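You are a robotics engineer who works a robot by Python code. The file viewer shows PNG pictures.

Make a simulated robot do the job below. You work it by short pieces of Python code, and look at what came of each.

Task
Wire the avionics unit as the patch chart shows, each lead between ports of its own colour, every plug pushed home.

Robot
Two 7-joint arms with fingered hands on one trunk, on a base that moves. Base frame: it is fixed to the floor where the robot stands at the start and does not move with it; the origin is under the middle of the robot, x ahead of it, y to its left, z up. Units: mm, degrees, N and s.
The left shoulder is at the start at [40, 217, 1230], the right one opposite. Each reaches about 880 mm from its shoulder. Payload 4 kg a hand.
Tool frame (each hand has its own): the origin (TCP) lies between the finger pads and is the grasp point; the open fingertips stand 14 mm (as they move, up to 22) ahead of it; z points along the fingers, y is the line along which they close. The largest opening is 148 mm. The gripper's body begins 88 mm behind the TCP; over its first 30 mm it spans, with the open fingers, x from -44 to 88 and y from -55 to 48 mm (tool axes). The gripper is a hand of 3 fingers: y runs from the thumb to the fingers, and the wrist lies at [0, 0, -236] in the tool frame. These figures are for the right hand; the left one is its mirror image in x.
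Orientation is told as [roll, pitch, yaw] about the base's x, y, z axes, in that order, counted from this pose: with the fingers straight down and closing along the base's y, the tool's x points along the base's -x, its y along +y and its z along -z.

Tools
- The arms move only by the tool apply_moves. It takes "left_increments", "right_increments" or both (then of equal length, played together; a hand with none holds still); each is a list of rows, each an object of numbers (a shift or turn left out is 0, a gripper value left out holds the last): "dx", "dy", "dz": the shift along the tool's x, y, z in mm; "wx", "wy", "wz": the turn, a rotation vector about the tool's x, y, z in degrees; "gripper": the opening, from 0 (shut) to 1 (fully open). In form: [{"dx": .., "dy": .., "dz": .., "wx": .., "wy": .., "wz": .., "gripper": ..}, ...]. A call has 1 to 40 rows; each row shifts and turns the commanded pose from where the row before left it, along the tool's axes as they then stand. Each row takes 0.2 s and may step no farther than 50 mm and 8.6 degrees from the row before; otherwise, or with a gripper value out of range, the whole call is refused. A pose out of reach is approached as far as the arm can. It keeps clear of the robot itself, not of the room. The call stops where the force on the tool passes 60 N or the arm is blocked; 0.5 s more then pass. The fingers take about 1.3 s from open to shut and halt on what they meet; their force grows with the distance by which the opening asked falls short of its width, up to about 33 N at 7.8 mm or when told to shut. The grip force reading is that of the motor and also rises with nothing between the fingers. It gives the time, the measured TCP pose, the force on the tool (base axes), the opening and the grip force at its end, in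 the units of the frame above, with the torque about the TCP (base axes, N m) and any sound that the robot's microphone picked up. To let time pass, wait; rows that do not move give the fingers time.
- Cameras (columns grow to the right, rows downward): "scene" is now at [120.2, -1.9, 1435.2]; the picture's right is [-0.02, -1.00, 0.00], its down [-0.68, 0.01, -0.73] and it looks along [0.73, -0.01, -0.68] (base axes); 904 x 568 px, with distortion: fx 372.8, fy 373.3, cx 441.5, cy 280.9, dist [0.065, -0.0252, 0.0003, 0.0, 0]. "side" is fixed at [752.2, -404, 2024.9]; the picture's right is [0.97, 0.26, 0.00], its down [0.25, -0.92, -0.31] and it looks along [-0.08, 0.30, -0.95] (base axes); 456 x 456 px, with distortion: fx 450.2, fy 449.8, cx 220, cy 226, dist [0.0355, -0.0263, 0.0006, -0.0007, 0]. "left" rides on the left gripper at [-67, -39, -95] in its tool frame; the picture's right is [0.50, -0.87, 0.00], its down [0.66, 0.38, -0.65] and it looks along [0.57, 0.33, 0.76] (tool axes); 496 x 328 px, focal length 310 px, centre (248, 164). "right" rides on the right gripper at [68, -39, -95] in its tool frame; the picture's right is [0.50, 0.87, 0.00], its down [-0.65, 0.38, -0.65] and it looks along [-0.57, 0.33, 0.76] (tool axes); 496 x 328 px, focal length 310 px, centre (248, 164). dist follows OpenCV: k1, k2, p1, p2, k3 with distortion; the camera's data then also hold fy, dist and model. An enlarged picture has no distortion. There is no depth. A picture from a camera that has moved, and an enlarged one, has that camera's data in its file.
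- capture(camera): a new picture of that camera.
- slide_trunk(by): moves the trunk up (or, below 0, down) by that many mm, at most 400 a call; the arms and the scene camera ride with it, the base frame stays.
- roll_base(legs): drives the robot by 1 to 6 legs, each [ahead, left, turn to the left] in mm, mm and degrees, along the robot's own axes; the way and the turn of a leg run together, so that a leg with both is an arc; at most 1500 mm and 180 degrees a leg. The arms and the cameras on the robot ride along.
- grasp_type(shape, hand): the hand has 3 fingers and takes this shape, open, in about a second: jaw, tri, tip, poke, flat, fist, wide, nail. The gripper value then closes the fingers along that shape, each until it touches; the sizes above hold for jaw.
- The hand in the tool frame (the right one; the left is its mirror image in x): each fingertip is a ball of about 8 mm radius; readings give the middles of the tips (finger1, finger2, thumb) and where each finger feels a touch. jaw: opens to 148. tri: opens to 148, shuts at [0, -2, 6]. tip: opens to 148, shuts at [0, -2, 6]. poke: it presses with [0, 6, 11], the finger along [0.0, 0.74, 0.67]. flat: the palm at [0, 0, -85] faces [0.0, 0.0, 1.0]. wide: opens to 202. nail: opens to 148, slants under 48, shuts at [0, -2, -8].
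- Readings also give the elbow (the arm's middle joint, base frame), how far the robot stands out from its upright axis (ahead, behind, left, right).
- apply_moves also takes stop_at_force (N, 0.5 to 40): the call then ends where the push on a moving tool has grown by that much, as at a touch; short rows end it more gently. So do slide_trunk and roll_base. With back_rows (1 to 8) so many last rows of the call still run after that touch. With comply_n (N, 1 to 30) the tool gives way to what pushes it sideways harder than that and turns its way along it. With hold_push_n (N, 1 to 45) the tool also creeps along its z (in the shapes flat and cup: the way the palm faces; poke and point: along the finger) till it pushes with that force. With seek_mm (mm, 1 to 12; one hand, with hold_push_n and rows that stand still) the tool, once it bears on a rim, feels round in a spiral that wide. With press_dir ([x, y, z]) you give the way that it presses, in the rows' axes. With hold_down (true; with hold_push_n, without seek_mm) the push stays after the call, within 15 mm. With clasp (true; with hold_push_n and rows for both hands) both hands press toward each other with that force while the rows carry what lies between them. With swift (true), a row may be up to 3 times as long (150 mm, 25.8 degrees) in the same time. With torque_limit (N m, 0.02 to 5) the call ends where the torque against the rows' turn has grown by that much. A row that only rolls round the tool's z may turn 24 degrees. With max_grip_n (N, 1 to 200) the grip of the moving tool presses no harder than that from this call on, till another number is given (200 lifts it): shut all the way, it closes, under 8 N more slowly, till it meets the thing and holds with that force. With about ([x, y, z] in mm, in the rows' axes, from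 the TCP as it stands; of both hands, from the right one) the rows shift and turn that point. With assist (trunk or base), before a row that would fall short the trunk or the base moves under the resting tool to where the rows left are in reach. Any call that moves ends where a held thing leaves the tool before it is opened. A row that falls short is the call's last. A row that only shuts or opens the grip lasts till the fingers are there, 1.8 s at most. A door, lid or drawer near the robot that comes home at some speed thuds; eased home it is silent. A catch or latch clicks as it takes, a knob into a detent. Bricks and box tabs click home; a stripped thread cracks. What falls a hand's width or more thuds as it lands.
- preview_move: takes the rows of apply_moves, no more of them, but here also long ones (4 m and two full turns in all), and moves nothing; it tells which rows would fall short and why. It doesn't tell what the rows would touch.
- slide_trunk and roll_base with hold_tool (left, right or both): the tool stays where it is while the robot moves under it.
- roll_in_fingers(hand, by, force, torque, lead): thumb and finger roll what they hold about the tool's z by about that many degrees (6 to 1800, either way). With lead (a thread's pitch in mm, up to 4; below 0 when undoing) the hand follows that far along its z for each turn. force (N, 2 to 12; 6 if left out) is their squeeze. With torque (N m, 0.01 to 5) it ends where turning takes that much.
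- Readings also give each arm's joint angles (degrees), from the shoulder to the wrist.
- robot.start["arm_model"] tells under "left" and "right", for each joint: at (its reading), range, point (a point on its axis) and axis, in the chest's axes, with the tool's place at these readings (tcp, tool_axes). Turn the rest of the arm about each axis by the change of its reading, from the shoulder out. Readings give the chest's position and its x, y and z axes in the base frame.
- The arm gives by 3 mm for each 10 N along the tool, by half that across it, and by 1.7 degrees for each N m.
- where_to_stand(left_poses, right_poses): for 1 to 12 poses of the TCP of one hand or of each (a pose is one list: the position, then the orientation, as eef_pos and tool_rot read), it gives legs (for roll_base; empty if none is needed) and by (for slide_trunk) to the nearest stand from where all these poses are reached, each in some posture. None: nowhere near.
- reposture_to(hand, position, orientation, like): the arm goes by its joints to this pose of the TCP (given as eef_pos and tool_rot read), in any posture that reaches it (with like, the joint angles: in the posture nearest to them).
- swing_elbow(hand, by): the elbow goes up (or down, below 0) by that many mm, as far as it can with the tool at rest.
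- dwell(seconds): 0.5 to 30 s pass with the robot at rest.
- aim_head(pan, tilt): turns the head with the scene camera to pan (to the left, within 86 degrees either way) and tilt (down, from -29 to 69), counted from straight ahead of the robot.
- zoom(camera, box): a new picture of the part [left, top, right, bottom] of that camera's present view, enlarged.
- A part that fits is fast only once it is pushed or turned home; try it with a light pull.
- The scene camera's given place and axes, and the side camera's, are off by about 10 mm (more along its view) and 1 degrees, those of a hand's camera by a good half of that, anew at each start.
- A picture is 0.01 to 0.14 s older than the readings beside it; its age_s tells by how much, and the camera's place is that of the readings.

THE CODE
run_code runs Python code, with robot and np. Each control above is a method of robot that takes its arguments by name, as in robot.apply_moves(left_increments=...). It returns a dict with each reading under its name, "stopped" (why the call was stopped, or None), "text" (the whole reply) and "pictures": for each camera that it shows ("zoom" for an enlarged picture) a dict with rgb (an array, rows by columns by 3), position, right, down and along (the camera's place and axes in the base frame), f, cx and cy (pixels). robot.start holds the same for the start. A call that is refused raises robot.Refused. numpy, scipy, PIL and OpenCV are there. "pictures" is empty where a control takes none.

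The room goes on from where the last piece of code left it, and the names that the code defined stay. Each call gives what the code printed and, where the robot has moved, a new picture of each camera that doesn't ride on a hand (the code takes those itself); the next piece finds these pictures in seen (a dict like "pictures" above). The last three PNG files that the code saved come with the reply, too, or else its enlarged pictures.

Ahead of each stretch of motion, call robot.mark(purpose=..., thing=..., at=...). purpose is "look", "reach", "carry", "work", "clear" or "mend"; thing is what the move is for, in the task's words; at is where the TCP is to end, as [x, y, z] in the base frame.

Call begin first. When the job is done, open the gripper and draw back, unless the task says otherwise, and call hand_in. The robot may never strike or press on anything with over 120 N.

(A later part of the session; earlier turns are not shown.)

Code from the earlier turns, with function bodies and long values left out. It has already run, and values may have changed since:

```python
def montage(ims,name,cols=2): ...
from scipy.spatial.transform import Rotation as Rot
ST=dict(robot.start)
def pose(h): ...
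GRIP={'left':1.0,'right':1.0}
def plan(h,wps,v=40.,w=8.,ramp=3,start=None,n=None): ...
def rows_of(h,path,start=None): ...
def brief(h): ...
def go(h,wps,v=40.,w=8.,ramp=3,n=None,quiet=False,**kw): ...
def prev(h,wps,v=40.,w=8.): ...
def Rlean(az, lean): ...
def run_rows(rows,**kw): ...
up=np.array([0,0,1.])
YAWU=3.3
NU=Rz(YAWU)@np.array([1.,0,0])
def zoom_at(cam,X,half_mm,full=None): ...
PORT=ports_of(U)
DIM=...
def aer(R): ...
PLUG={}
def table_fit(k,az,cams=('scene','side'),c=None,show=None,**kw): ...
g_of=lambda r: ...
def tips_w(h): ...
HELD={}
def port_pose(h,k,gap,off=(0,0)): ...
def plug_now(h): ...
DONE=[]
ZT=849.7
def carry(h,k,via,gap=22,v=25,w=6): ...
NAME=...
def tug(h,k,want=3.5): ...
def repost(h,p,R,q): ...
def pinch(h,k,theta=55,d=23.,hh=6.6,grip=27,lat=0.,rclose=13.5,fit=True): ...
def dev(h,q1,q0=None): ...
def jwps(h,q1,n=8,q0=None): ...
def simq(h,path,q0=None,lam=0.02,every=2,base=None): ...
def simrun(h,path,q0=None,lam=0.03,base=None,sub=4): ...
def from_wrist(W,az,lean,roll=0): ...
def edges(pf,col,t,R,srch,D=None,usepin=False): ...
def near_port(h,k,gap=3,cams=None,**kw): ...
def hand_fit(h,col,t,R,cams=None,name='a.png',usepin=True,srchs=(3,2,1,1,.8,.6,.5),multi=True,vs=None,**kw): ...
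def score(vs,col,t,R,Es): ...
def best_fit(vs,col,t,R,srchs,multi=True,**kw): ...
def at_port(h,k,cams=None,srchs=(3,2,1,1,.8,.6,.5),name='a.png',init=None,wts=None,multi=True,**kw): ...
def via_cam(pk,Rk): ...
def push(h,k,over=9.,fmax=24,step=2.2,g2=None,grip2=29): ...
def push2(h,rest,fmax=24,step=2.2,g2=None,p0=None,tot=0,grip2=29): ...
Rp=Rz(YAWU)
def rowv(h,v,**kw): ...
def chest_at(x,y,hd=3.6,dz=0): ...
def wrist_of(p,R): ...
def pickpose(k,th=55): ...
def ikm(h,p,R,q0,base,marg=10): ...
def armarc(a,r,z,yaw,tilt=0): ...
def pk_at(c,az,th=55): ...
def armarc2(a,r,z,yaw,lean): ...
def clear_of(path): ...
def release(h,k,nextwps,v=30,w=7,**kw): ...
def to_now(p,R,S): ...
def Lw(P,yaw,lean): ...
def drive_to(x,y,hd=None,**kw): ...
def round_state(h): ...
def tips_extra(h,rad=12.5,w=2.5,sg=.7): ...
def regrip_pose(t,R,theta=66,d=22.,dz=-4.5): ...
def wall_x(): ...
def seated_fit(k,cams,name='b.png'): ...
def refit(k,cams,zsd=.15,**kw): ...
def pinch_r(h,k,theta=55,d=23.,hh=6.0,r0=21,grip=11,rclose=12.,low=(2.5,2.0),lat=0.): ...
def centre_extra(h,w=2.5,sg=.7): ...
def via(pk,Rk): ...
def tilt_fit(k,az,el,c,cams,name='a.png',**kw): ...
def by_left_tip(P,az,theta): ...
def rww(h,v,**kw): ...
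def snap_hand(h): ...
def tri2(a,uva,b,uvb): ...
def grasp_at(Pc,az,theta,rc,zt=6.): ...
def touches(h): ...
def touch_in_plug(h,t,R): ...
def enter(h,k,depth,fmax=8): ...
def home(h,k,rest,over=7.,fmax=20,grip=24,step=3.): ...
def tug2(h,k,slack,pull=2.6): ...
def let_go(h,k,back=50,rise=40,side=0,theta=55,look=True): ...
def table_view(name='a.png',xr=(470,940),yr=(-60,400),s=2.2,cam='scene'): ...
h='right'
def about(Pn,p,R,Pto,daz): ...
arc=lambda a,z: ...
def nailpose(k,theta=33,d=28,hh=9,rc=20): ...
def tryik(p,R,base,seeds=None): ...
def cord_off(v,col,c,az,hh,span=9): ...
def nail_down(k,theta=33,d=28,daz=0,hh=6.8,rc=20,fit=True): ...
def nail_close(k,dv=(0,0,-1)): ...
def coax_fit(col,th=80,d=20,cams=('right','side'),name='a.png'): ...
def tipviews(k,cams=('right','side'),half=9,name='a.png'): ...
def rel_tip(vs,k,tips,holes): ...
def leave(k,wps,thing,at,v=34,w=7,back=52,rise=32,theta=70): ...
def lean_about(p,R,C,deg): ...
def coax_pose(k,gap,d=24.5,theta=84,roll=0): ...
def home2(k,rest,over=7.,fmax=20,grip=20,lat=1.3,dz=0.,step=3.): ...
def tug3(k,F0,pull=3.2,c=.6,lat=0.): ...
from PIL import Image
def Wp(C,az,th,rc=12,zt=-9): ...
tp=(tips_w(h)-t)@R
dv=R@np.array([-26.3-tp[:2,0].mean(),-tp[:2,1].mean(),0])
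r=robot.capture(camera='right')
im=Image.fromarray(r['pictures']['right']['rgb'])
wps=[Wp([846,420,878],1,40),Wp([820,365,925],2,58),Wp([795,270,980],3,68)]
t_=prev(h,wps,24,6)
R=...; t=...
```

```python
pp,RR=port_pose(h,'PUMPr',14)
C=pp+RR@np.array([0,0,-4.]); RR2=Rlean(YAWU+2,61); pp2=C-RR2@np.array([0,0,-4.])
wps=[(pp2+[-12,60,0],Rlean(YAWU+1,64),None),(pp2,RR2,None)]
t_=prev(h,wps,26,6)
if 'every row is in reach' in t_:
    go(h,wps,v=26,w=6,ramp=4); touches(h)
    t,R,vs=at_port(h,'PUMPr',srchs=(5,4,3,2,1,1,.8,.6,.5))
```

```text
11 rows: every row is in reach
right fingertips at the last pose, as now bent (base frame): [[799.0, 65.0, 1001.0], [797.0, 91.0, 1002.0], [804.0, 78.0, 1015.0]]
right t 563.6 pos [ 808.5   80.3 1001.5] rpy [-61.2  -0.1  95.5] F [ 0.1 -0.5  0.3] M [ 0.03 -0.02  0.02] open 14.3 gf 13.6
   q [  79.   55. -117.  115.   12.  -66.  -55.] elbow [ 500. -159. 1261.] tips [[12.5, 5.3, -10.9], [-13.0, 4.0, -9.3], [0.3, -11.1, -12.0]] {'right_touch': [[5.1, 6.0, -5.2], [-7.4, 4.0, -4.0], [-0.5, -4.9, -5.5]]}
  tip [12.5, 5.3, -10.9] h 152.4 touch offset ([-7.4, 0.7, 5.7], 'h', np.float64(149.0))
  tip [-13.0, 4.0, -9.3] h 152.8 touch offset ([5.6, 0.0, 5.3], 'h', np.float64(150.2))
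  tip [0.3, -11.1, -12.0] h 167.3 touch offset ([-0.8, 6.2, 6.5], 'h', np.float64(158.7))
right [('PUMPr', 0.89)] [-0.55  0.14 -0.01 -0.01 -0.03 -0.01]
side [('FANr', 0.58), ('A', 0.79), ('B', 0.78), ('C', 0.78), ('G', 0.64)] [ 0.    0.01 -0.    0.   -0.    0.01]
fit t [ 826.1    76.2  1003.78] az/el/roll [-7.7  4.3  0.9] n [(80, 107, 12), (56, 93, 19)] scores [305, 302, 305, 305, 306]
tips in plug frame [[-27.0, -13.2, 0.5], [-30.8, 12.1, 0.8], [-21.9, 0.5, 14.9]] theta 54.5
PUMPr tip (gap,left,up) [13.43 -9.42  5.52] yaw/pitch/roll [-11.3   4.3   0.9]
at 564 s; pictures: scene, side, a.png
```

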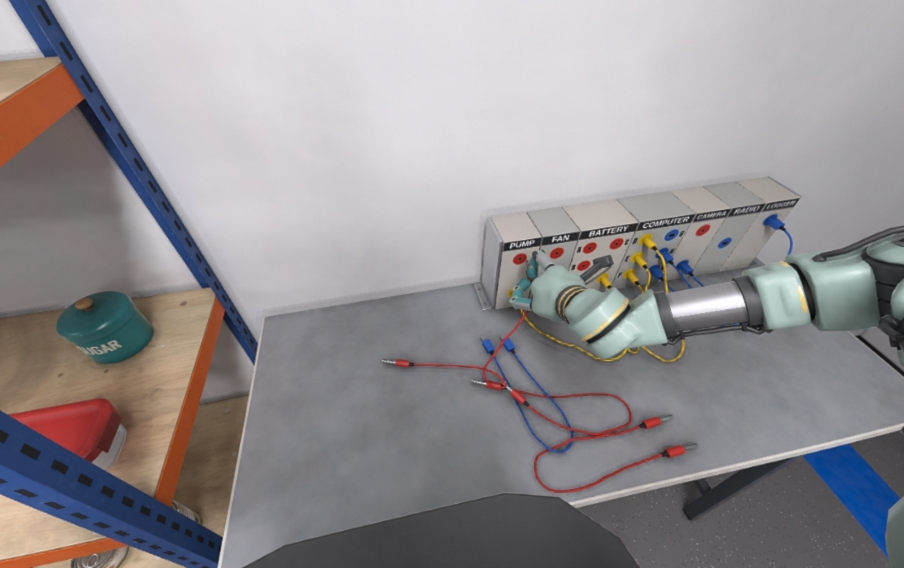

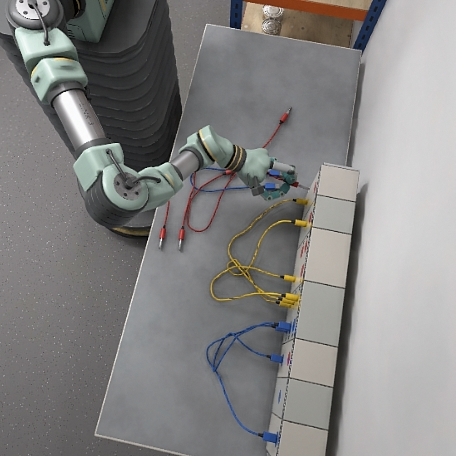

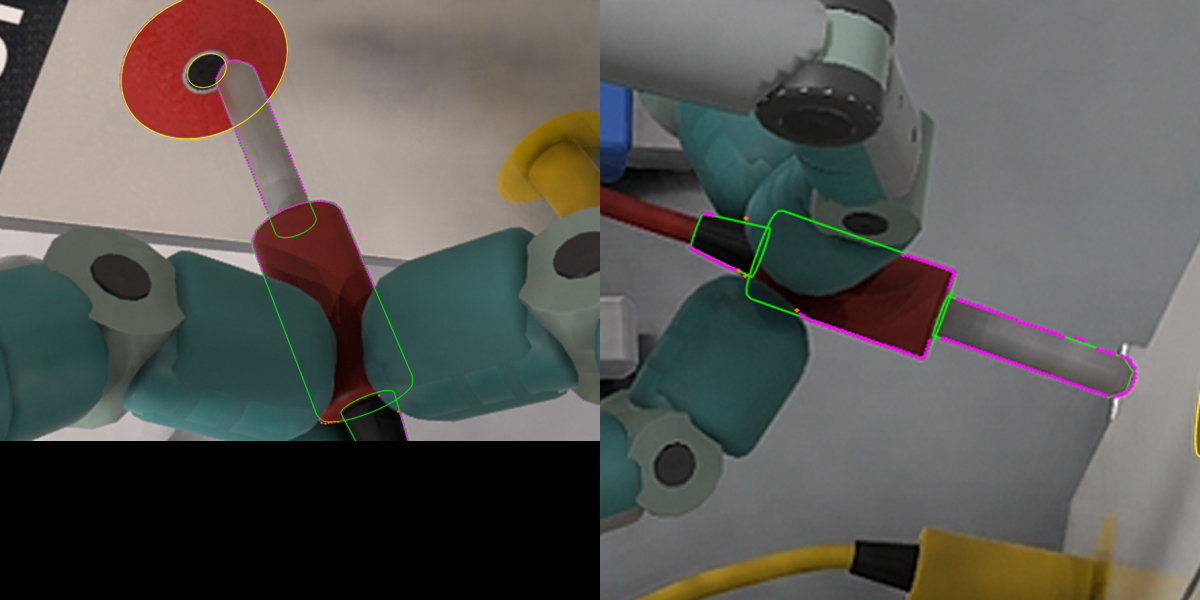

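```python
pp,RR=port_pose(h,'PUMPr',5)
go(h,[(pp,RR,None)],v=7,w=3.5,ramp=2); touches(h)
t,R,vs=at_port(h,'PUMPr')
```

```text
right t 565.2 pos [815.6  79.5 999.4] rpy [-56.6   0.1 107.1] F [ 1.   0.2 -0.2] M [-0.02 -0.03 -0.01] open 14.2 gf 14.4
   q [  86.   57. -123.  110.    9.  -43.  -68.] elbow [ 491. -167. 1286.] tips [[12.5, 5.3, -10.9], [-12.6, 2.8, -9.5], [0.3, -11.1, -12.0]] {'right_touch': [[4.8, 4.6, -5.1], [-7.1, 4.7, -3.6], [-0.1, -6.5, -5.0]]}
  tip [12.5, 5.3, -10.9] h 151.3 touch offset ([-7.7, -0.7, 5.8], 'h', np.float64(148.7))
  tip [-12.6, 2.8, -9.5] h 152.6 touch offset ([5.5, 1.9, 5.9], 'h', np.float64(147.7))
  tip [0.3, -11.1, -12.0] h 165.6 touch offset ([-0.4, 4.6, 7.0], 'h', np.float64(157.9))
right [('PUMPr', 0.92)] [-0.2   0.6   0.11 -0.03 -0.01 -0.01]
side [('FANr', 0.57), ('A', 0.79), ('B', 0.75), ('C', 0.75), ('G', 0.64)] [ 0.    0.01  0.    0.   -0.    0.01]
fit t [833.01  80.19 999.15] az/el/roll [ 3.3 -3.9 -0.4] n [(73, 102, 8), (64, 93, 32)] scores [295, 296, 296, 295, 298]
tips in plug frame [[-26.2, -14.7, -0.0], [-29.8, 10.3, 1.2], [-22.2, -1.0, 14.6]] theta 57.8
PUMPr tip (gap,left,up) [ 5.7  -0.35 -3.3 ] yaw/pitch/roll [-0.4 -3.9 -0.4]
at 565 s; pictures: scene, side, a.png
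```

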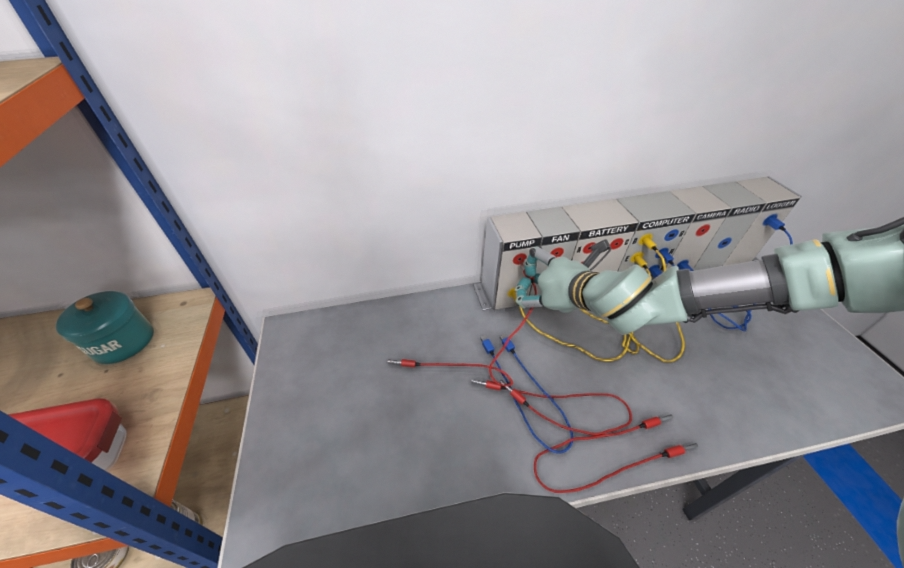

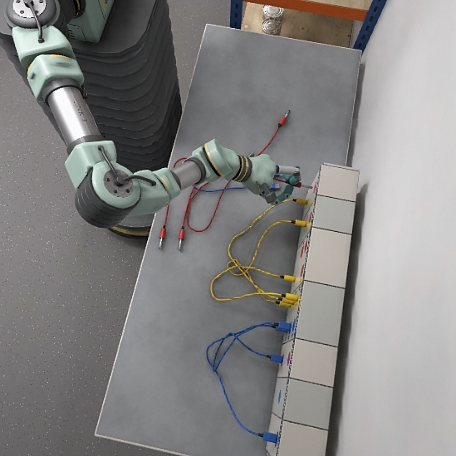

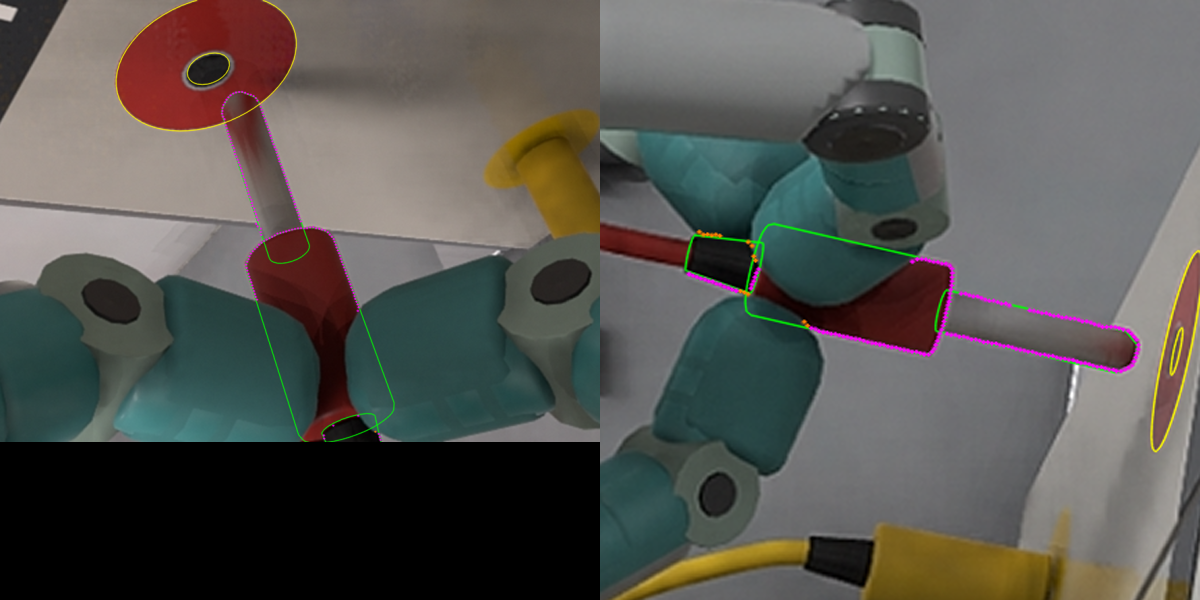

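```python
def enter2(k,depth,ant=1.2,fmax=8,gap=2.):
    col=HELD[h][0]; PL=DIM[col]['PL']; pp,RR=port_pose(h,k,gap); C=pp+RR@np.array([0,0,-4.]); pp,RR=lean_about(pp,RR,C,ant)
    robot.mark(purpose='work',thing='push the plug home in '+NAME[k],at=(pp+(gap+PL)*NU).round().tolist())
    p0,R0=pose(h); ang=np.degrees(Rot.from_matrix(R0.T@RR).magnitude()); n=max(1,int(np.ceil(max(ang/3.,np.linalg.norm(pp-p0)/4.))))
    sl=Slerp([0,1],Rot.from_matrix([R0,RR])); path=[(p0+(pp-p0)*(i+1)/n,sl((i+1)/n).as_matrix(),GRIP[h]) for i in range(n)]
    m=int(np.ceil((gap+depth)/3.5)); path+=[(pp+NU*(gap+depth)*(i+1)/m,RR,GRIP[h]) for i in range(m)]
    res=run_rows({h:rows_of(h,path)},stop_at_force=fmax); adv=Rp.T@(pose(h)[0]-pp); F=Rp.T@np.array(ST[h+'_wrist_force'])
    print('entered: depth',(adv-[gap,0,0]).round(1),'of',depth,'F',F.round(1)); return (not res['stopped']),adv[0]-gap
from scipy.spatial.transform import Slerp
ok,dep=enter2('PUMPr',20); brief(h); touches(h)
def look2(k,half=40,cams=('right','side'),name='a.png'):
    montage([np.asarray(zoom_at(c,PORT[k]-22*NU,half)['rgb']) for c in cams],name,len(cams))
look2('PUMPr')
```

```text
entered: depth [15.8  0.8 -1.3] of 20 F [-4.4 -0.5  2. ]
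right t 567.4 pos [837.   81.7 998.3] rpy [-61.5   0.2 107.1] F [-4.4 -0.8  2. ] M [-0.01 -0.01 -0.02] open 14.8 gf 14.0
   q [  80.   56. -117.  105.   -1.  -41.  -63.] elbow [ 492. -162. 1265.] tips [[12.5, 5.3, -10.9], [-12.6, 2.8, -9.5], [0.3, -11.1, -12.0]] {'right_touch': [[5.7, 5.0, -4.9], [-7.9, 5.1, -4.1], [-0.5, -5.7, -5.1]]}
  tip [12.5, 5.3, -10.9] h 149.2 touch offset ([-6.8, -0.3, 6.0], 'h', np.float64(146.6))
  tip [-12.6, 2.8, -9.5] h 150.6 touch offset ([4.7, 2.3, 5.4], 'h', np.float64(146.0))
  tip [0.3, -11.1, -12.0] h 164.1 touch offset ([-0.8, 5.4, 6.9], 'h', np.float64(156.0))
at 568 s; pictures: scene, side, a.png
```

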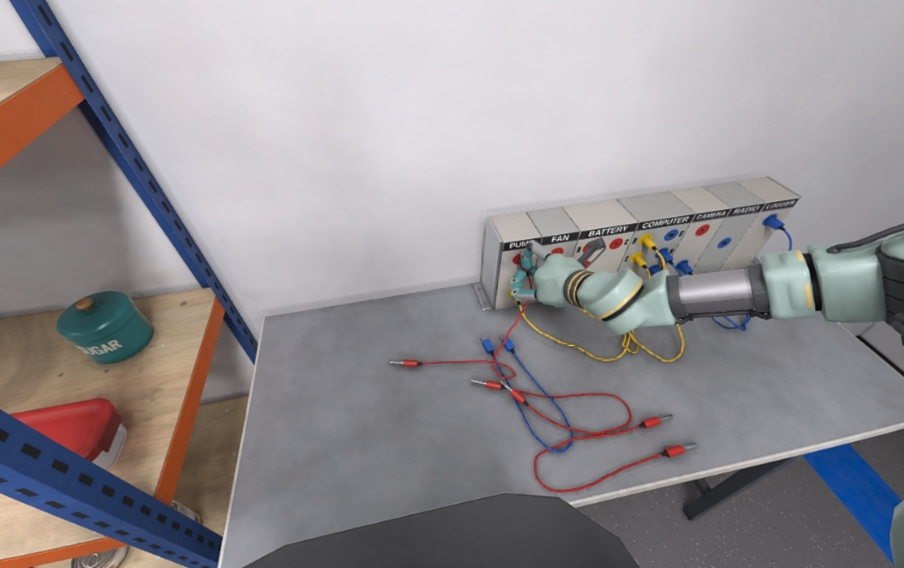

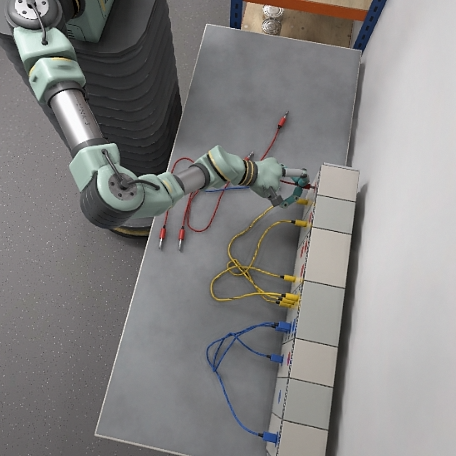

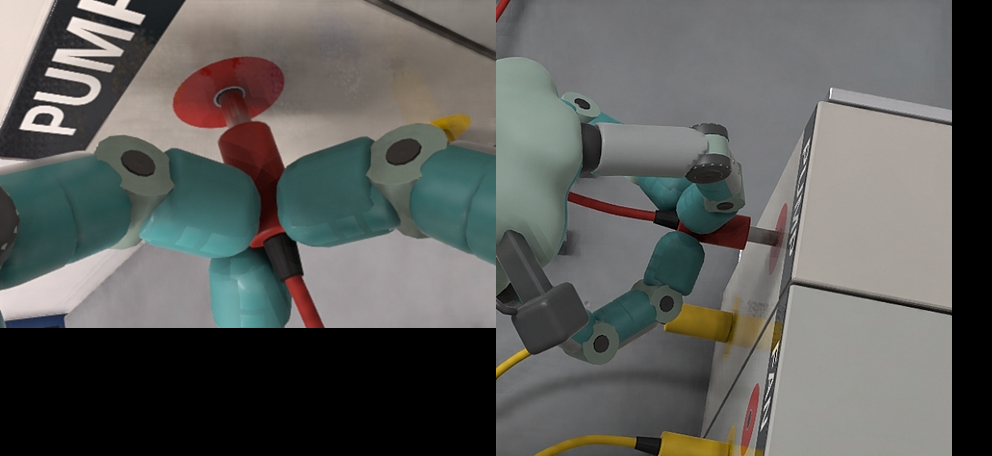

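```python
k='PUMPr'; t,R=plug_now(h); gap=-(t-PORT[k])@NU; print('gap',gap.round(1))
p,Rt=pose(h); X=PORT[k]-(gap+23.5)*NU; print((Rt.T@(X-p)).round(1))
R2=Rlean(YAWU+2,81); p2=X+2*NU-R2@np.array([0,-0.5,-3.5])
go(h,[(p2,R2,None)],v=5,w=4.5,ramp=2,max_grip_n=12); touches(h)
print('tips rel port',((tips_w(h)-PORT[k])@Rp).round(1).tolist(),'F',(Rp.T@np.array(ST[h+'_wrist_force'])).round(1))
look2(k)
```

```text
gap 13.4
[-0.4  1.1 -6.5]
right t 569.4 pos [ 838.4   80.3 1000.2] rpy [-81.2   0.   96. ] F [-1.6  1.5  0.2] M [-0.01  0.01  0.01] open 14.8 gf 11.7
   q [  60.   52. -104.  103.  -20.  -69.  -41.] elbow [ 485. -144. 1190.] tips [[12.9, 3.3, -10.8], [-11.7, 4.2, -11.2], [-0.1, -11.9, -11.4]] {'right_touch': [[7.0, 4.5, -7.5], [-5.5, 4.0, -6.0], [0.0, -5.1, -9.1]]}
  tip [12.9, 3.3, -10.8] h 148.9 touch offset ([-5.9, 1.2, 3.3], 'h', np.float64(147.2))
  tip [-11.7, 4.2, -11.2] h 148.1 touch offset ([6.2, -0.2, 5.2], 'h', np.float64(147.5))
  tip [-0.1, -11.9, -11.4] h 164.0 touch offset ([0.1, 6.8, 2.3], 'h', np.float64(156.9))
tips rel port [[-40.1, -13.7, -1.9], [-41.6, 10.8, -2.7], [-38.9, -0.7, 13.2]] F [-1.5  1.6  0.2]
at 569 s; pictures: scene, side, a.png
```

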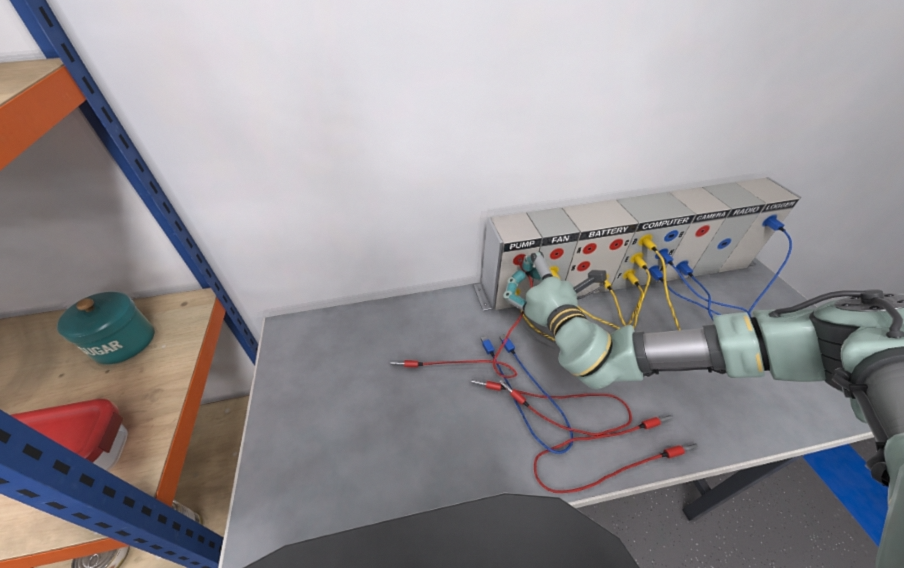

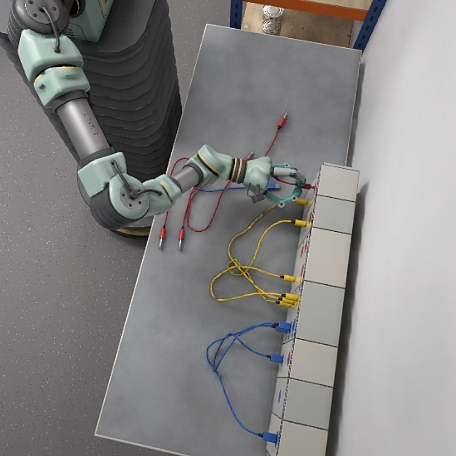

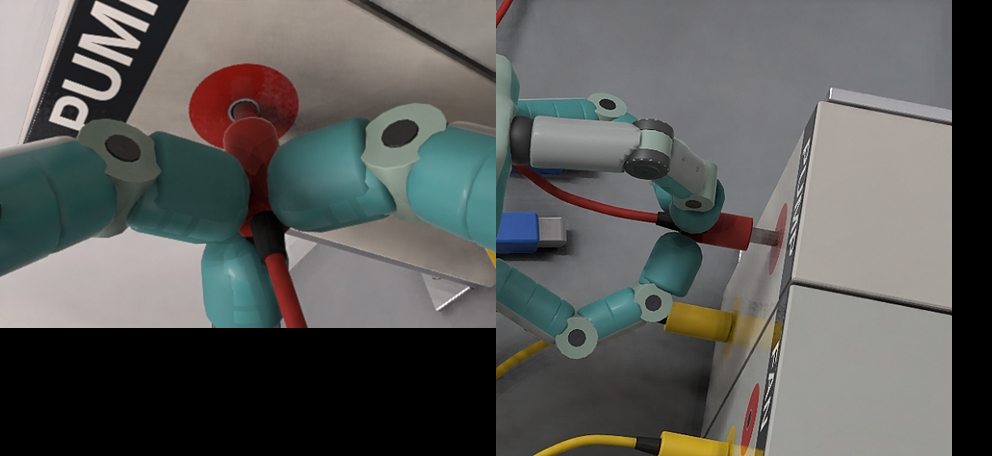

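```python
def home3(k,rest,pre=(0,0),over=7.,fmax=20,grip=18,lat=1.3,dz=0.,step=3.):
    p0=pose(h)[0]; tot=rest+over; n=int(np.ceil(tot/step)); s=np.linspace(0,tot,n+1); l=np.clip((s-(rest-5))/(over+5),0,1)
    rows=[rowv(h,[s[i+1]-s[i],lat*(l[i+1]-l[i])+(pre[0] if i==0 else 0),dz*(l[i+1]-l[i])+(pre[1] if i==0 else 0)]) for i in range(n)]
    ST.pop(h+'_mean force',None)
    res=run_rows({h:rows+[dict(dx=0.)]*2},stop_at_force=fmax,max_grip_n=grip); adv=Rp.T@(pose(h)[0]-p0); F=Rp.T@np.array(ST.get(h+'_mean force',ST[h+'_wrist_force']))
    print('pushed: adv',adv.round(1),'of',round(rest,1),'F',F.round(1),'gf',ST[h+'_finger_force'],'tips rel port',((tips_w(h)-PORT[k])@Rp).round(1).tolist()); return ('snap' in res['text']),F
ok,F=home3(k,12.5,pre=(1.0,-.3),lat=1.2); print(ok)
if ok: tug3(k,F[0],pull=4,lat=1.2)
t,R,vs=seated_fit(k,('side',),name='b.png'); look2(k)
```

```text
STOP: None ['heard: snap']
pushed: adv [14.6  1.6 -0.4] of 12.5 F [-12.5  -1.6   1.4] gf 18.0 tips rel port [[-26.5, -11.4, -3.6], [-26.1, 13.2, -1.8], [-24.6, 0.8, 12.4]]
True
pull: moved [-0.9 -0.1 -0.8] F [ 1.8 -1.   2.1]
PUMPr front of the body off the face by 0.1
at 573 s; pictures: scene, side, b.png, a.png
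```

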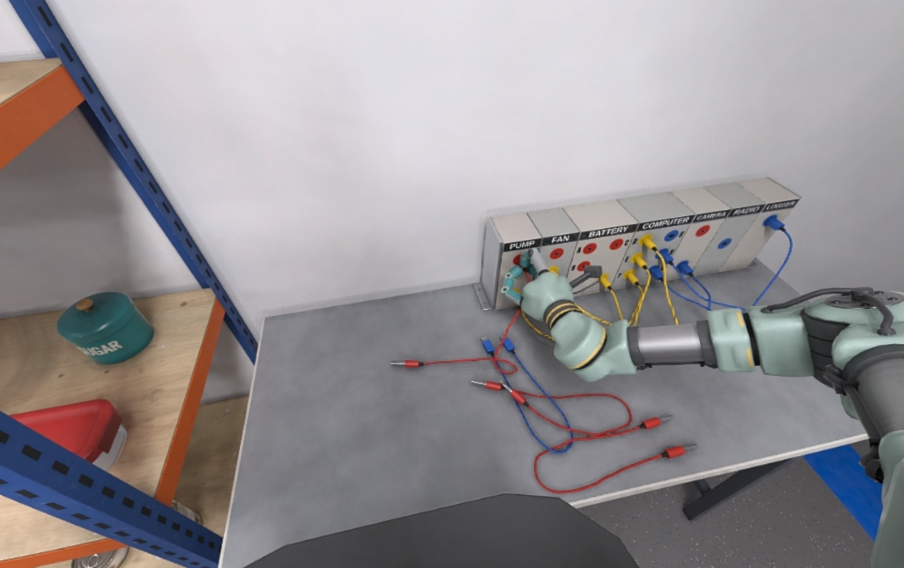

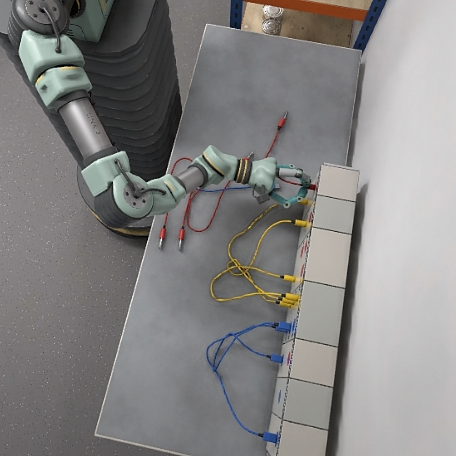

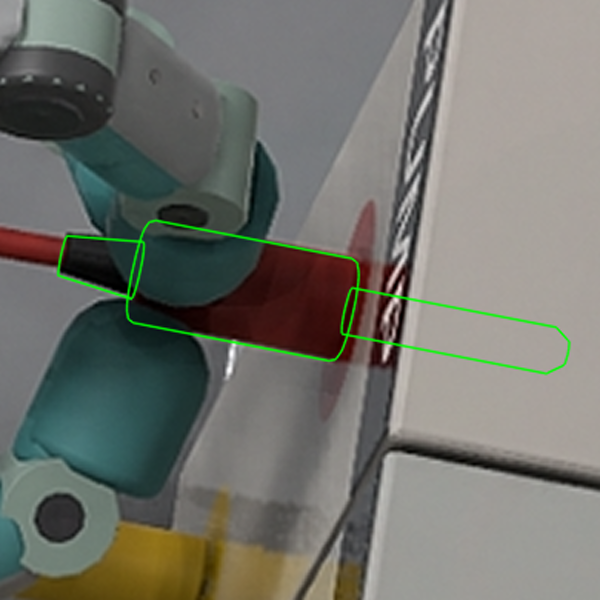

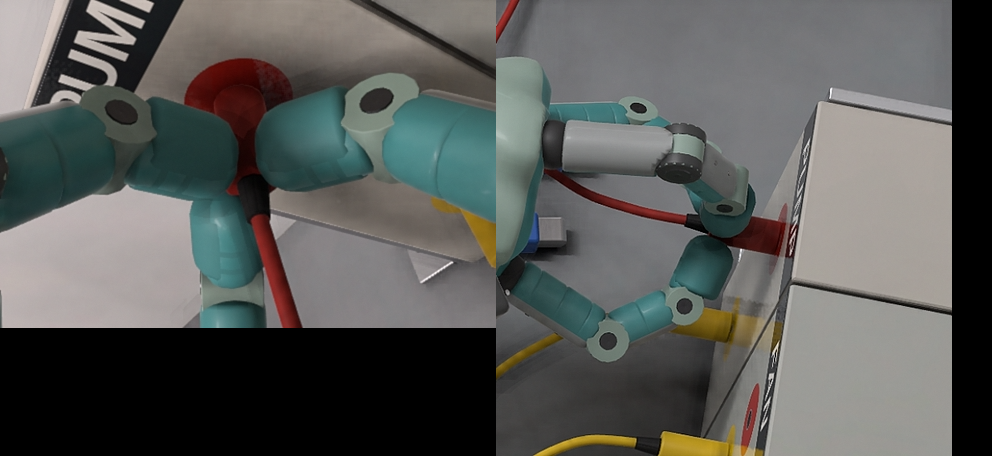

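```python
DONE.append('PUMPr')
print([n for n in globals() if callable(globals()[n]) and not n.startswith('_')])
table_view('b.png',xr=(480,900),yr=(-120,440),s=1.8,cam='scene')
```

```text
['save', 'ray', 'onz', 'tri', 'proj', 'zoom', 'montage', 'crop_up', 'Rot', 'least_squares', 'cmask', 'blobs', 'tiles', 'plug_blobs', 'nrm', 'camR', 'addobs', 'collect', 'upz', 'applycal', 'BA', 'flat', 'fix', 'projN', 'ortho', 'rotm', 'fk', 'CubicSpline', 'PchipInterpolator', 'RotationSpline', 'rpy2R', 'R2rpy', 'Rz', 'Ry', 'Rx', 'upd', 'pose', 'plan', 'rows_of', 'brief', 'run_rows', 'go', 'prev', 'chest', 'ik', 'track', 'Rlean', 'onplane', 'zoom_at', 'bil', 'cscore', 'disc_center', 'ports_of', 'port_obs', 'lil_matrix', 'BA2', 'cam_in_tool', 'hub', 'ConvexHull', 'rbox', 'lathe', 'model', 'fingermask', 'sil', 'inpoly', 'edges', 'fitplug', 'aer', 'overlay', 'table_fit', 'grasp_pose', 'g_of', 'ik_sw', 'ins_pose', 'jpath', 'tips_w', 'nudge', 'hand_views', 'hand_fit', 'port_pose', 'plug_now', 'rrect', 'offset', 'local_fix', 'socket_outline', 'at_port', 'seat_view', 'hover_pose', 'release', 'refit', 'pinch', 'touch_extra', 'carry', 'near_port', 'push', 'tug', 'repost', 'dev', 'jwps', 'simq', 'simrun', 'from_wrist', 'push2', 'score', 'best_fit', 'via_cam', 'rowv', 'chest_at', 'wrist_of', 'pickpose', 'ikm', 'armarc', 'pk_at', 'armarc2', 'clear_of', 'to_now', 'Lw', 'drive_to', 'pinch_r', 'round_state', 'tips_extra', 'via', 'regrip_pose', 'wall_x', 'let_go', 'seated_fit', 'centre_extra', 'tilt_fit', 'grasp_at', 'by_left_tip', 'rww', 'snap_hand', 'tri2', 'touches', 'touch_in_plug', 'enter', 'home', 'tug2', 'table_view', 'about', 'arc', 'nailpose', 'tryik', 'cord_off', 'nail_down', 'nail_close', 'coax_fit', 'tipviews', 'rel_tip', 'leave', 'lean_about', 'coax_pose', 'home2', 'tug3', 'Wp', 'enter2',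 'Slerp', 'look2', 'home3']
at 573 s; pictures: b.png
```

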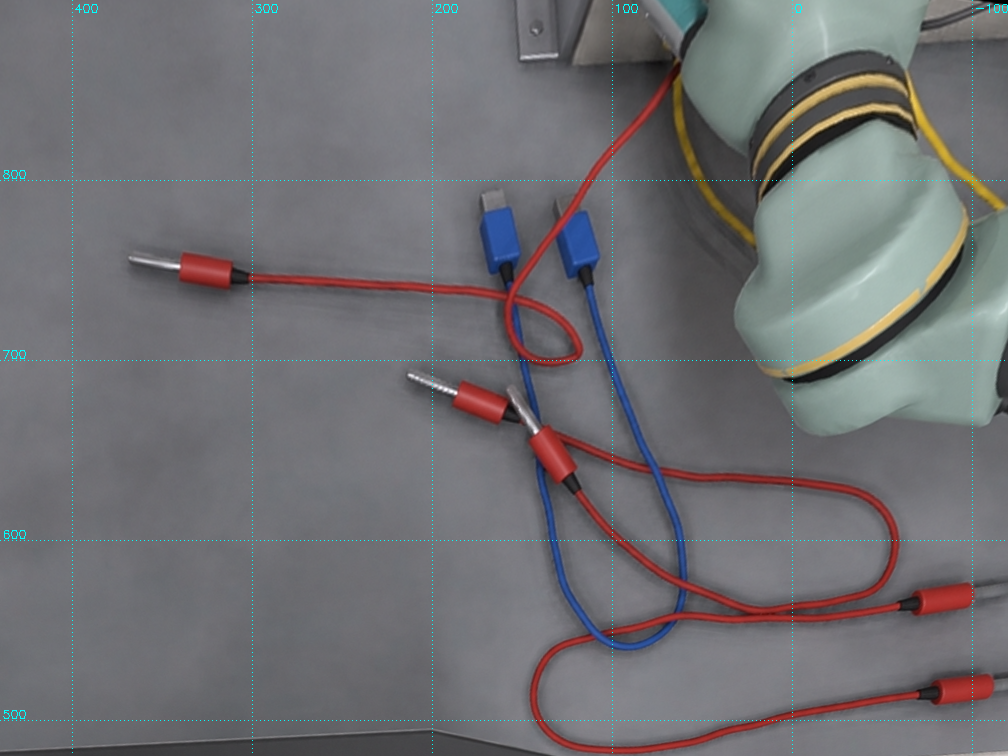

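```python
montage(table_fit('R1a',83,('side','scene'),c=[750,325,ZT+7],usepin=True),'b.png',2)
gp,gR=nailpose('R1a',d=27.); hov=gp+[0,0,34]
wps=[(np.array([760,160,1045.]),Rlean(25,52),g_of(27)),(np.array([748,265,985.]),Rlean(62,38),None),(hov+[0,-6,28],gR,None),(hov,gR,None)]
p,R=pose(h); print(hov.round(1))
t_=prev(h,[(p-52*NU+32*up,Rlean(5,70),None)]+wps,34,7)
if 'every row is in reach' in t_:
    leave('PUMPr',wps,'red plug for BATTERY C',hov,v=34)
    seated_fit('PUMPr',('side',),name=None)
    montage(refit('R1a',(h,),usepin=True,zsd=.05),'a.png',1)
```

```text
fit t [749.86 339.22 857.82] az/el/roll [79.76  0.   -0.  ] n [(99, 41, 25), (146, 84, 43)] rms 0.31 sd [0.07 0.06 0.1  0.01 0.01 0.14] {}
[747.3 325.2 891.4]
18 rows: right hand would fall short: row 14, 15, 16 (row 14: joint 3 at its end (1 is at the shoulder); short by 9.0 mm and 3.0 degrees; another posture of the arm reaches the last pose; with assist the robot looks for a place from which the rows are in reach)
right fingertips at the last pose, as now bent (base frame): [[756.0, 313.0, 898.0], [732.0, 319.0, 899.0], [747.0, 329.0, 907.0]]
at 573 s; pictures: scene, side, b.png
```

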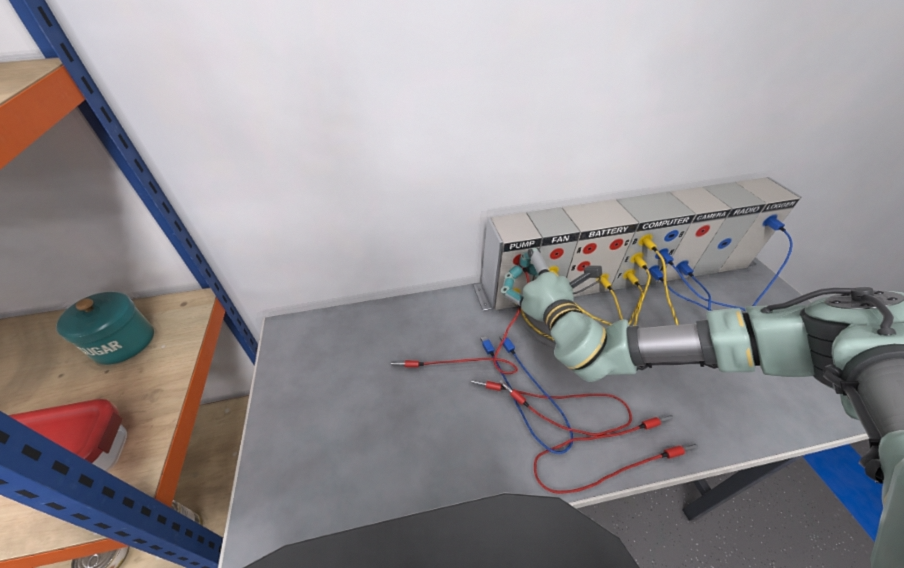

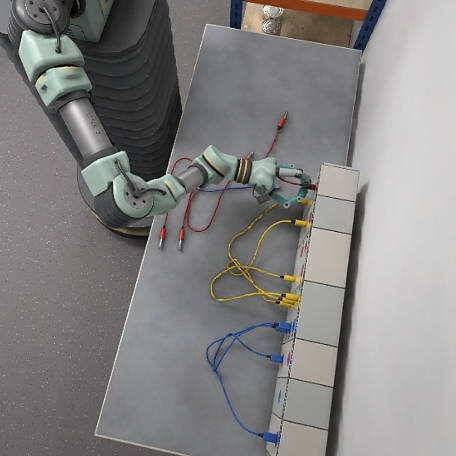

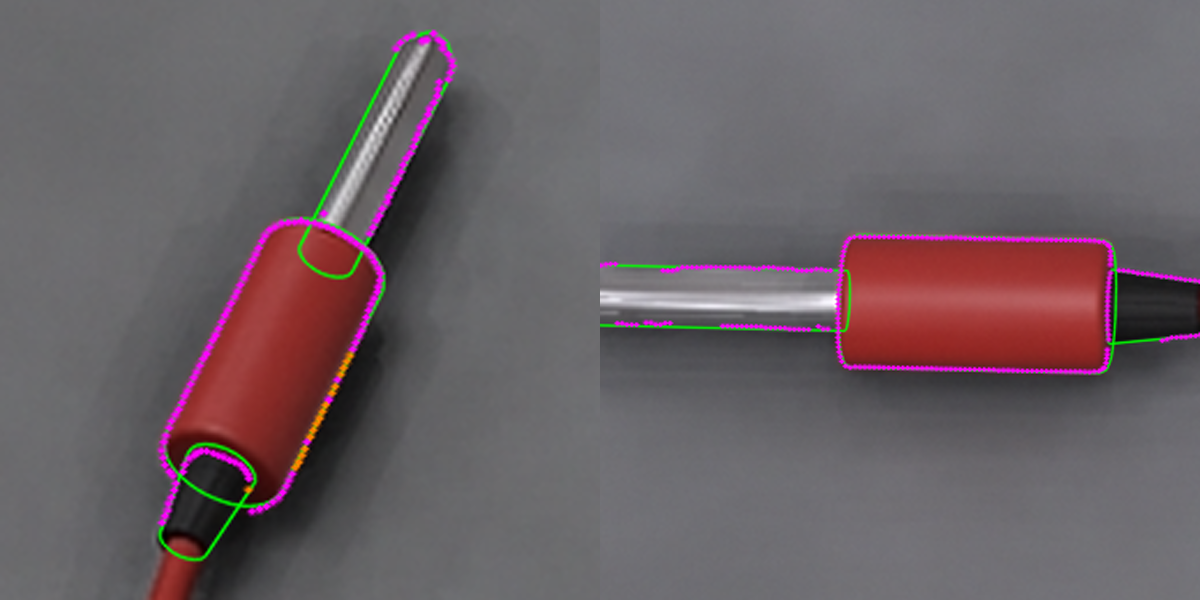

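```python
first=[(p-22*NU+6*up,R,None),(p-52*NU+32*up,Rlean(5,70),None)]
def show(wps,v=34,w=7,step=2):
    Q,Er,El=simrun(h,plan(h,wps,v,w))
    for q,e,el in list(zip(Q,Er,El))[::step]: print(q.round(),round(e,1),el.round())
    print(Q[-1].round(),Er[-1].round(1))
show(first+wps)
for alt in ([(np.array([760,170,1040.]),Rlean(35,62),g_of(27)),(np.array([748,280,975.]),Rlean(72,50),None),(hov+[0,-6,28],Rlean(80,37),None),(hov,gR,None)],
            [(np.array([760,170,1040.]),Rlean(10,45),g_of(27)),(np.array([748,280,975.]),Rlean(45,25),None),(hov+[0,-6,28],Rlean(75,28),None),(hov,gR,None)]):
    prev(h,first+alt,34,7); show(first+alt,step=3)
```

```text
[  61.   51. -104.  101.  -20.  -68.  -41.] 0.0 [ 485. -139. 1189.]
[  64.   56. -104.  114.   -7.  -72.  -49.] 0.0 [ 472. -160. 1211.]
[  74.   60. -107.  123.   12.  -66.  -64.] 0.0 [ 468. -175. 1253.]
[  83.   58. -112.  125.   25.  -58.  -77.] 0.0 [ 486. -167. 1283.]
[  92.   53. -118.  122.   37.  -47.  -92.] 0.0 [ 511. -146. 1313.]
[  97.   46. -126.  116.   44.  -32. -108.] 0.0 [ 539. -116. 1337.]
[ 102.   35. -138.  107.   50.  -15. -123.] 0.0 [ 573.  -61. 1363.]
[ 105.   19. -147.   97.   48.    5. -130.] 56.9 [ 605.   31. 1388.]
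[ 100.   10. -147.   86.   28.   14. -118.] 88.8 [ 619.   84. 1356.]
[  95.   11. -147.   82.   18.   13. -110.] 54.6 [ 620.   83. 1324.]
[  95.   11. -147.   82.   18.   13. -110.] 54.6
19 rows: every row is in reach
right fingertips at the last pose, as now bent (base frame): [[756.0, 313.0, 898.0], [732.0, 319.0, 899.0], [747.0, 329.0, 907.0]]
[  61.   51. -104.  101.  -20.  -68.  -41.] 0.0 [ 485. -138. 1189.]
[  69.   58. -105.  119.    3.  -70.  -56.] 0.0 [ 468. -170. 1233.]
[  77.   61. -111.  122.    2.  -48.  -71.] 0.0 [ 465. -180. 1263.]
[  87.   56. -120.  117.    2.  -25.  -85.] 0.0 [ 496. -160. 1292.]
[  91.   44. -128.  105.   -3.   -2.  -94.] 0.0 [ 545. -109. 1307.]
[  94.   25. -139.   89.   -6.   12.  -95.] 0.0 [ 602.   -2. 1319.]
[  93.   13. -147.   82.   -5.   12.  -90.] 3.0 [ 619.   67. 1312.]
[  93.   13. -147.   82.   -5.   12.  -90.] 3.0
20 rows: right hand would fall short: row 18, 19, 20 (row 18: joint 7 at its end (1 is at the shoulder); short by 10.0 mm and 3.0 degrees; another posture of the arm reaches the last pose; with assist the robot looks for a place from which the rows are in reach)
right fingertips at the last pose, as now bent (base frame): [[756.0, 313.0, 898.0], [732.0, 319.0, 899.0], [747.0, 329.0, 908.0]]
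[  61.   51. -104.  101.  -20.  -68.  -41.] 0.0 [ 485. -139. 1189.]
[  69.   58. -105.  120.    6.  -71.  -57.] 0.0 [ 470. -169. 1235.]
[  82.   49. -106.  126.   46.  -80.  -67.] 0.0 [ 525. -129. 1276.]
[  88.   40. -108.  117.   67.  -70.  -89.] 0.0 [ 565.  -80. 1301.]
[  87.   32. -110.  105.   79.  -58. -120.] 0.0 [ 587.  -39. 1293.]
[  83.   29. -109.   94.   90.  -50. -156.] 0.0 [ 593.  -18. 1268.]
[  66.   28.  -92.   83.   97.  -52. -172.] 99.9 [ 571.  -15. 1186.]
[  60.   28.  -84.   82.   96.  -57. -172.] 116.2
at 573 s; pictures: scene, side
```

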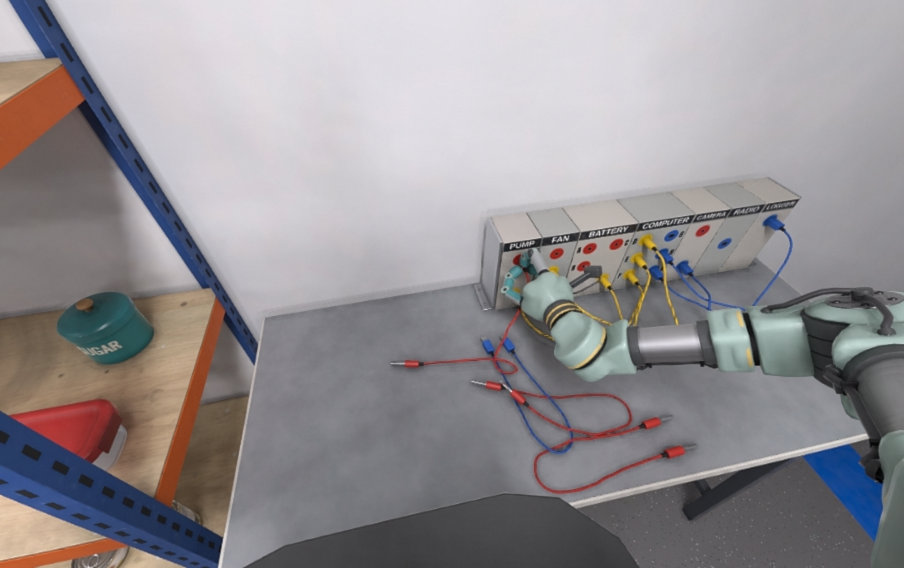

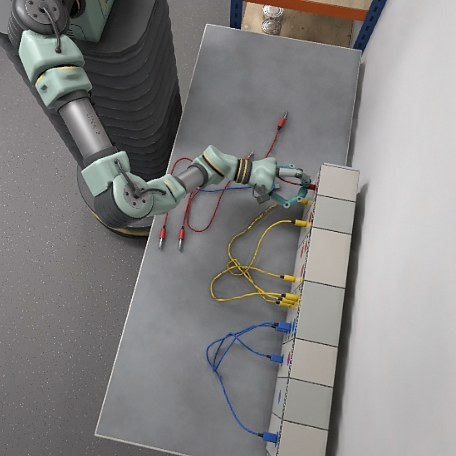

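```python
alts={'a':[(np.array([760,170,1040.]),Rlean(40,70),g_of(27)),(np.array([750,275,985.]),Rlean(78,62),None),(hov+[0,-6,28],Rlean(82,42),None),(hov,gR,None)],
      'b':[(np.array([765,170,1040.]),Rlean(45,72),g_of(27)),(np.array([752,270,990.]),Rlean(88,62),None),(hov+[0,-6,28],Rlean(88,40),None),(hov,gR,None)]}
for n,alt in alts.items():
    prev(h,first+alt+[(gp,gR,None)],34,7); show(first+alt+[(gp,gR,None)],step=3)
```

```text
22 rows: every row is in reach
right fingertips at the last pose, as now bent (base frame): [[756.0, 313.0, 864.0], [732.0, 319.0, 865.0], [747.0, 329.0, 873.0]]
[  61.   51. -104.  101.  -20.  -68.  -41.] 0.0 [ 485. -139. 1189.]
[  69.   59. -105.  119.    3.  -70.  -56.] 0.0 [ 468. -171. 1234.]
[  72.   63. -109.  120.  -13.  -44.  -62.] 0.0 [ 451. -186. 1250.]
[  74.   60. -109.  114.  -30.  -19.  -66.] 0.0 [ 466. -177. 1254.]
[ 66.  54. -95. 101. -45.  13. -76.] 0.0 [ 487. -151. 1221.]
[  70.   40. -100.   87.  -51.   30.  -81.] 0.0 [ 543.  -84. 1211.]
[  85.   24. -127.   83.  -61.   21.  -53.] 0.0 [ 602.    6. 1272.]
[  81.   19. -130.   77.  -62.   20.  -51.] 0.0 [ 605.   33. 1246.]
[  81.   19. -130.   77.  -62.   20.  -51.] 0.0
24 rows: every row is in reach
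right fingertips at the last pose, as now bent (base frame): [[756.0, 313.0, 865.0], [732.0, 319.0, 866.0], [747.0, 329.0, 874.0]]
[  61.   51. -104.  101.  -20.  -68.  -41.] 0.0 [ 485. -139. 1189.]
[  69.   59. -105.  119.    3.  -70.  -56.] 0.0 [ 468. -171. 1234.]
[  71.   63. -108.  118.  -16.  -42.  -61.] 0.0 [ 448. -188. 1249.]
[  67.   62. -100.  111.  -45.  -14.  -57.] 0.0 [ 450. -183. 1236.]
[ 52.  56. -73.  98. -57.  26. -75.] 0.0 [ 457. -159. 1184.]
[ 58.  44. -75.  81. -60.  54. -96.] 0.0 [ 510. -105. 1174.]
[ 67.  34. -92.  80. -77.  47. -73.] 0.0 [ 558.  -50. 1194.]
[  72.   27. -105.   81.  -97.   40.  -40.] 0.0 [ 582.   -7. 1206.]
[  69.   25. -105.   77.  -95.   38.  -43.] 0.0
at 573 s; pictures: scene, side
```

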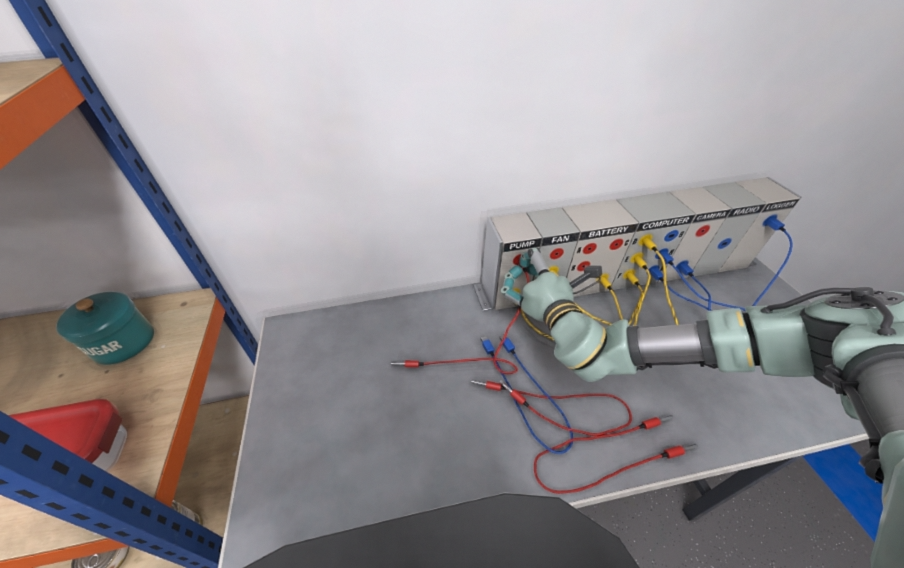

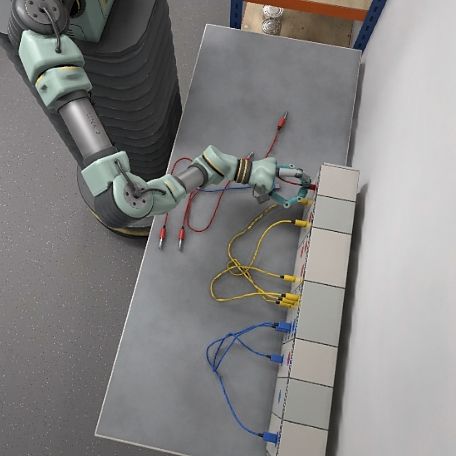

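```python
wps=[(np.array([762,170,1042.]),Rlean(42,71),g_of(27)),(np.array([750,272,988.]),Rlean(81,62),None),(hov+[0,-6,28],Rlean(83,41),None),(hov,gR,None)]
leave('PUMPr',wps,'red plug for BATTERY C',hov,v=34)
seated_fit('PUMPr',('side',),name=None)
montage(refit('R1a',(h,),usepin=True,zsd=.05),'a.png',1)
```

```text
right t 578.6 pos [746.2 323.5 892.5] rpy [-33.1   0.  169.6] F [ 0.2 -0.1  0.3] M [-0.02  0.03  0.  ] open 36.0 gf 0.1
   q [  83.   24. -124.   84.  -80.   25.  -36.] elbow [ 604.    7. 1257.] tips [[22.6, 13.9, -8.3], [-23.1, 12.8, -8.0], [0.1, -25.8, -7.3]] {}
PUMPr front of the body off the face by 0.2
fit t [751.47 338.67 856.72] az/el/roll [79.86  0.   -0.  ] n [(134, 83, 0)] rms 0.41 sd [0.04 0.04 0.05 0.01 0.01 0.09] {}
at 579 s; pictures: scene, side, a.png
```

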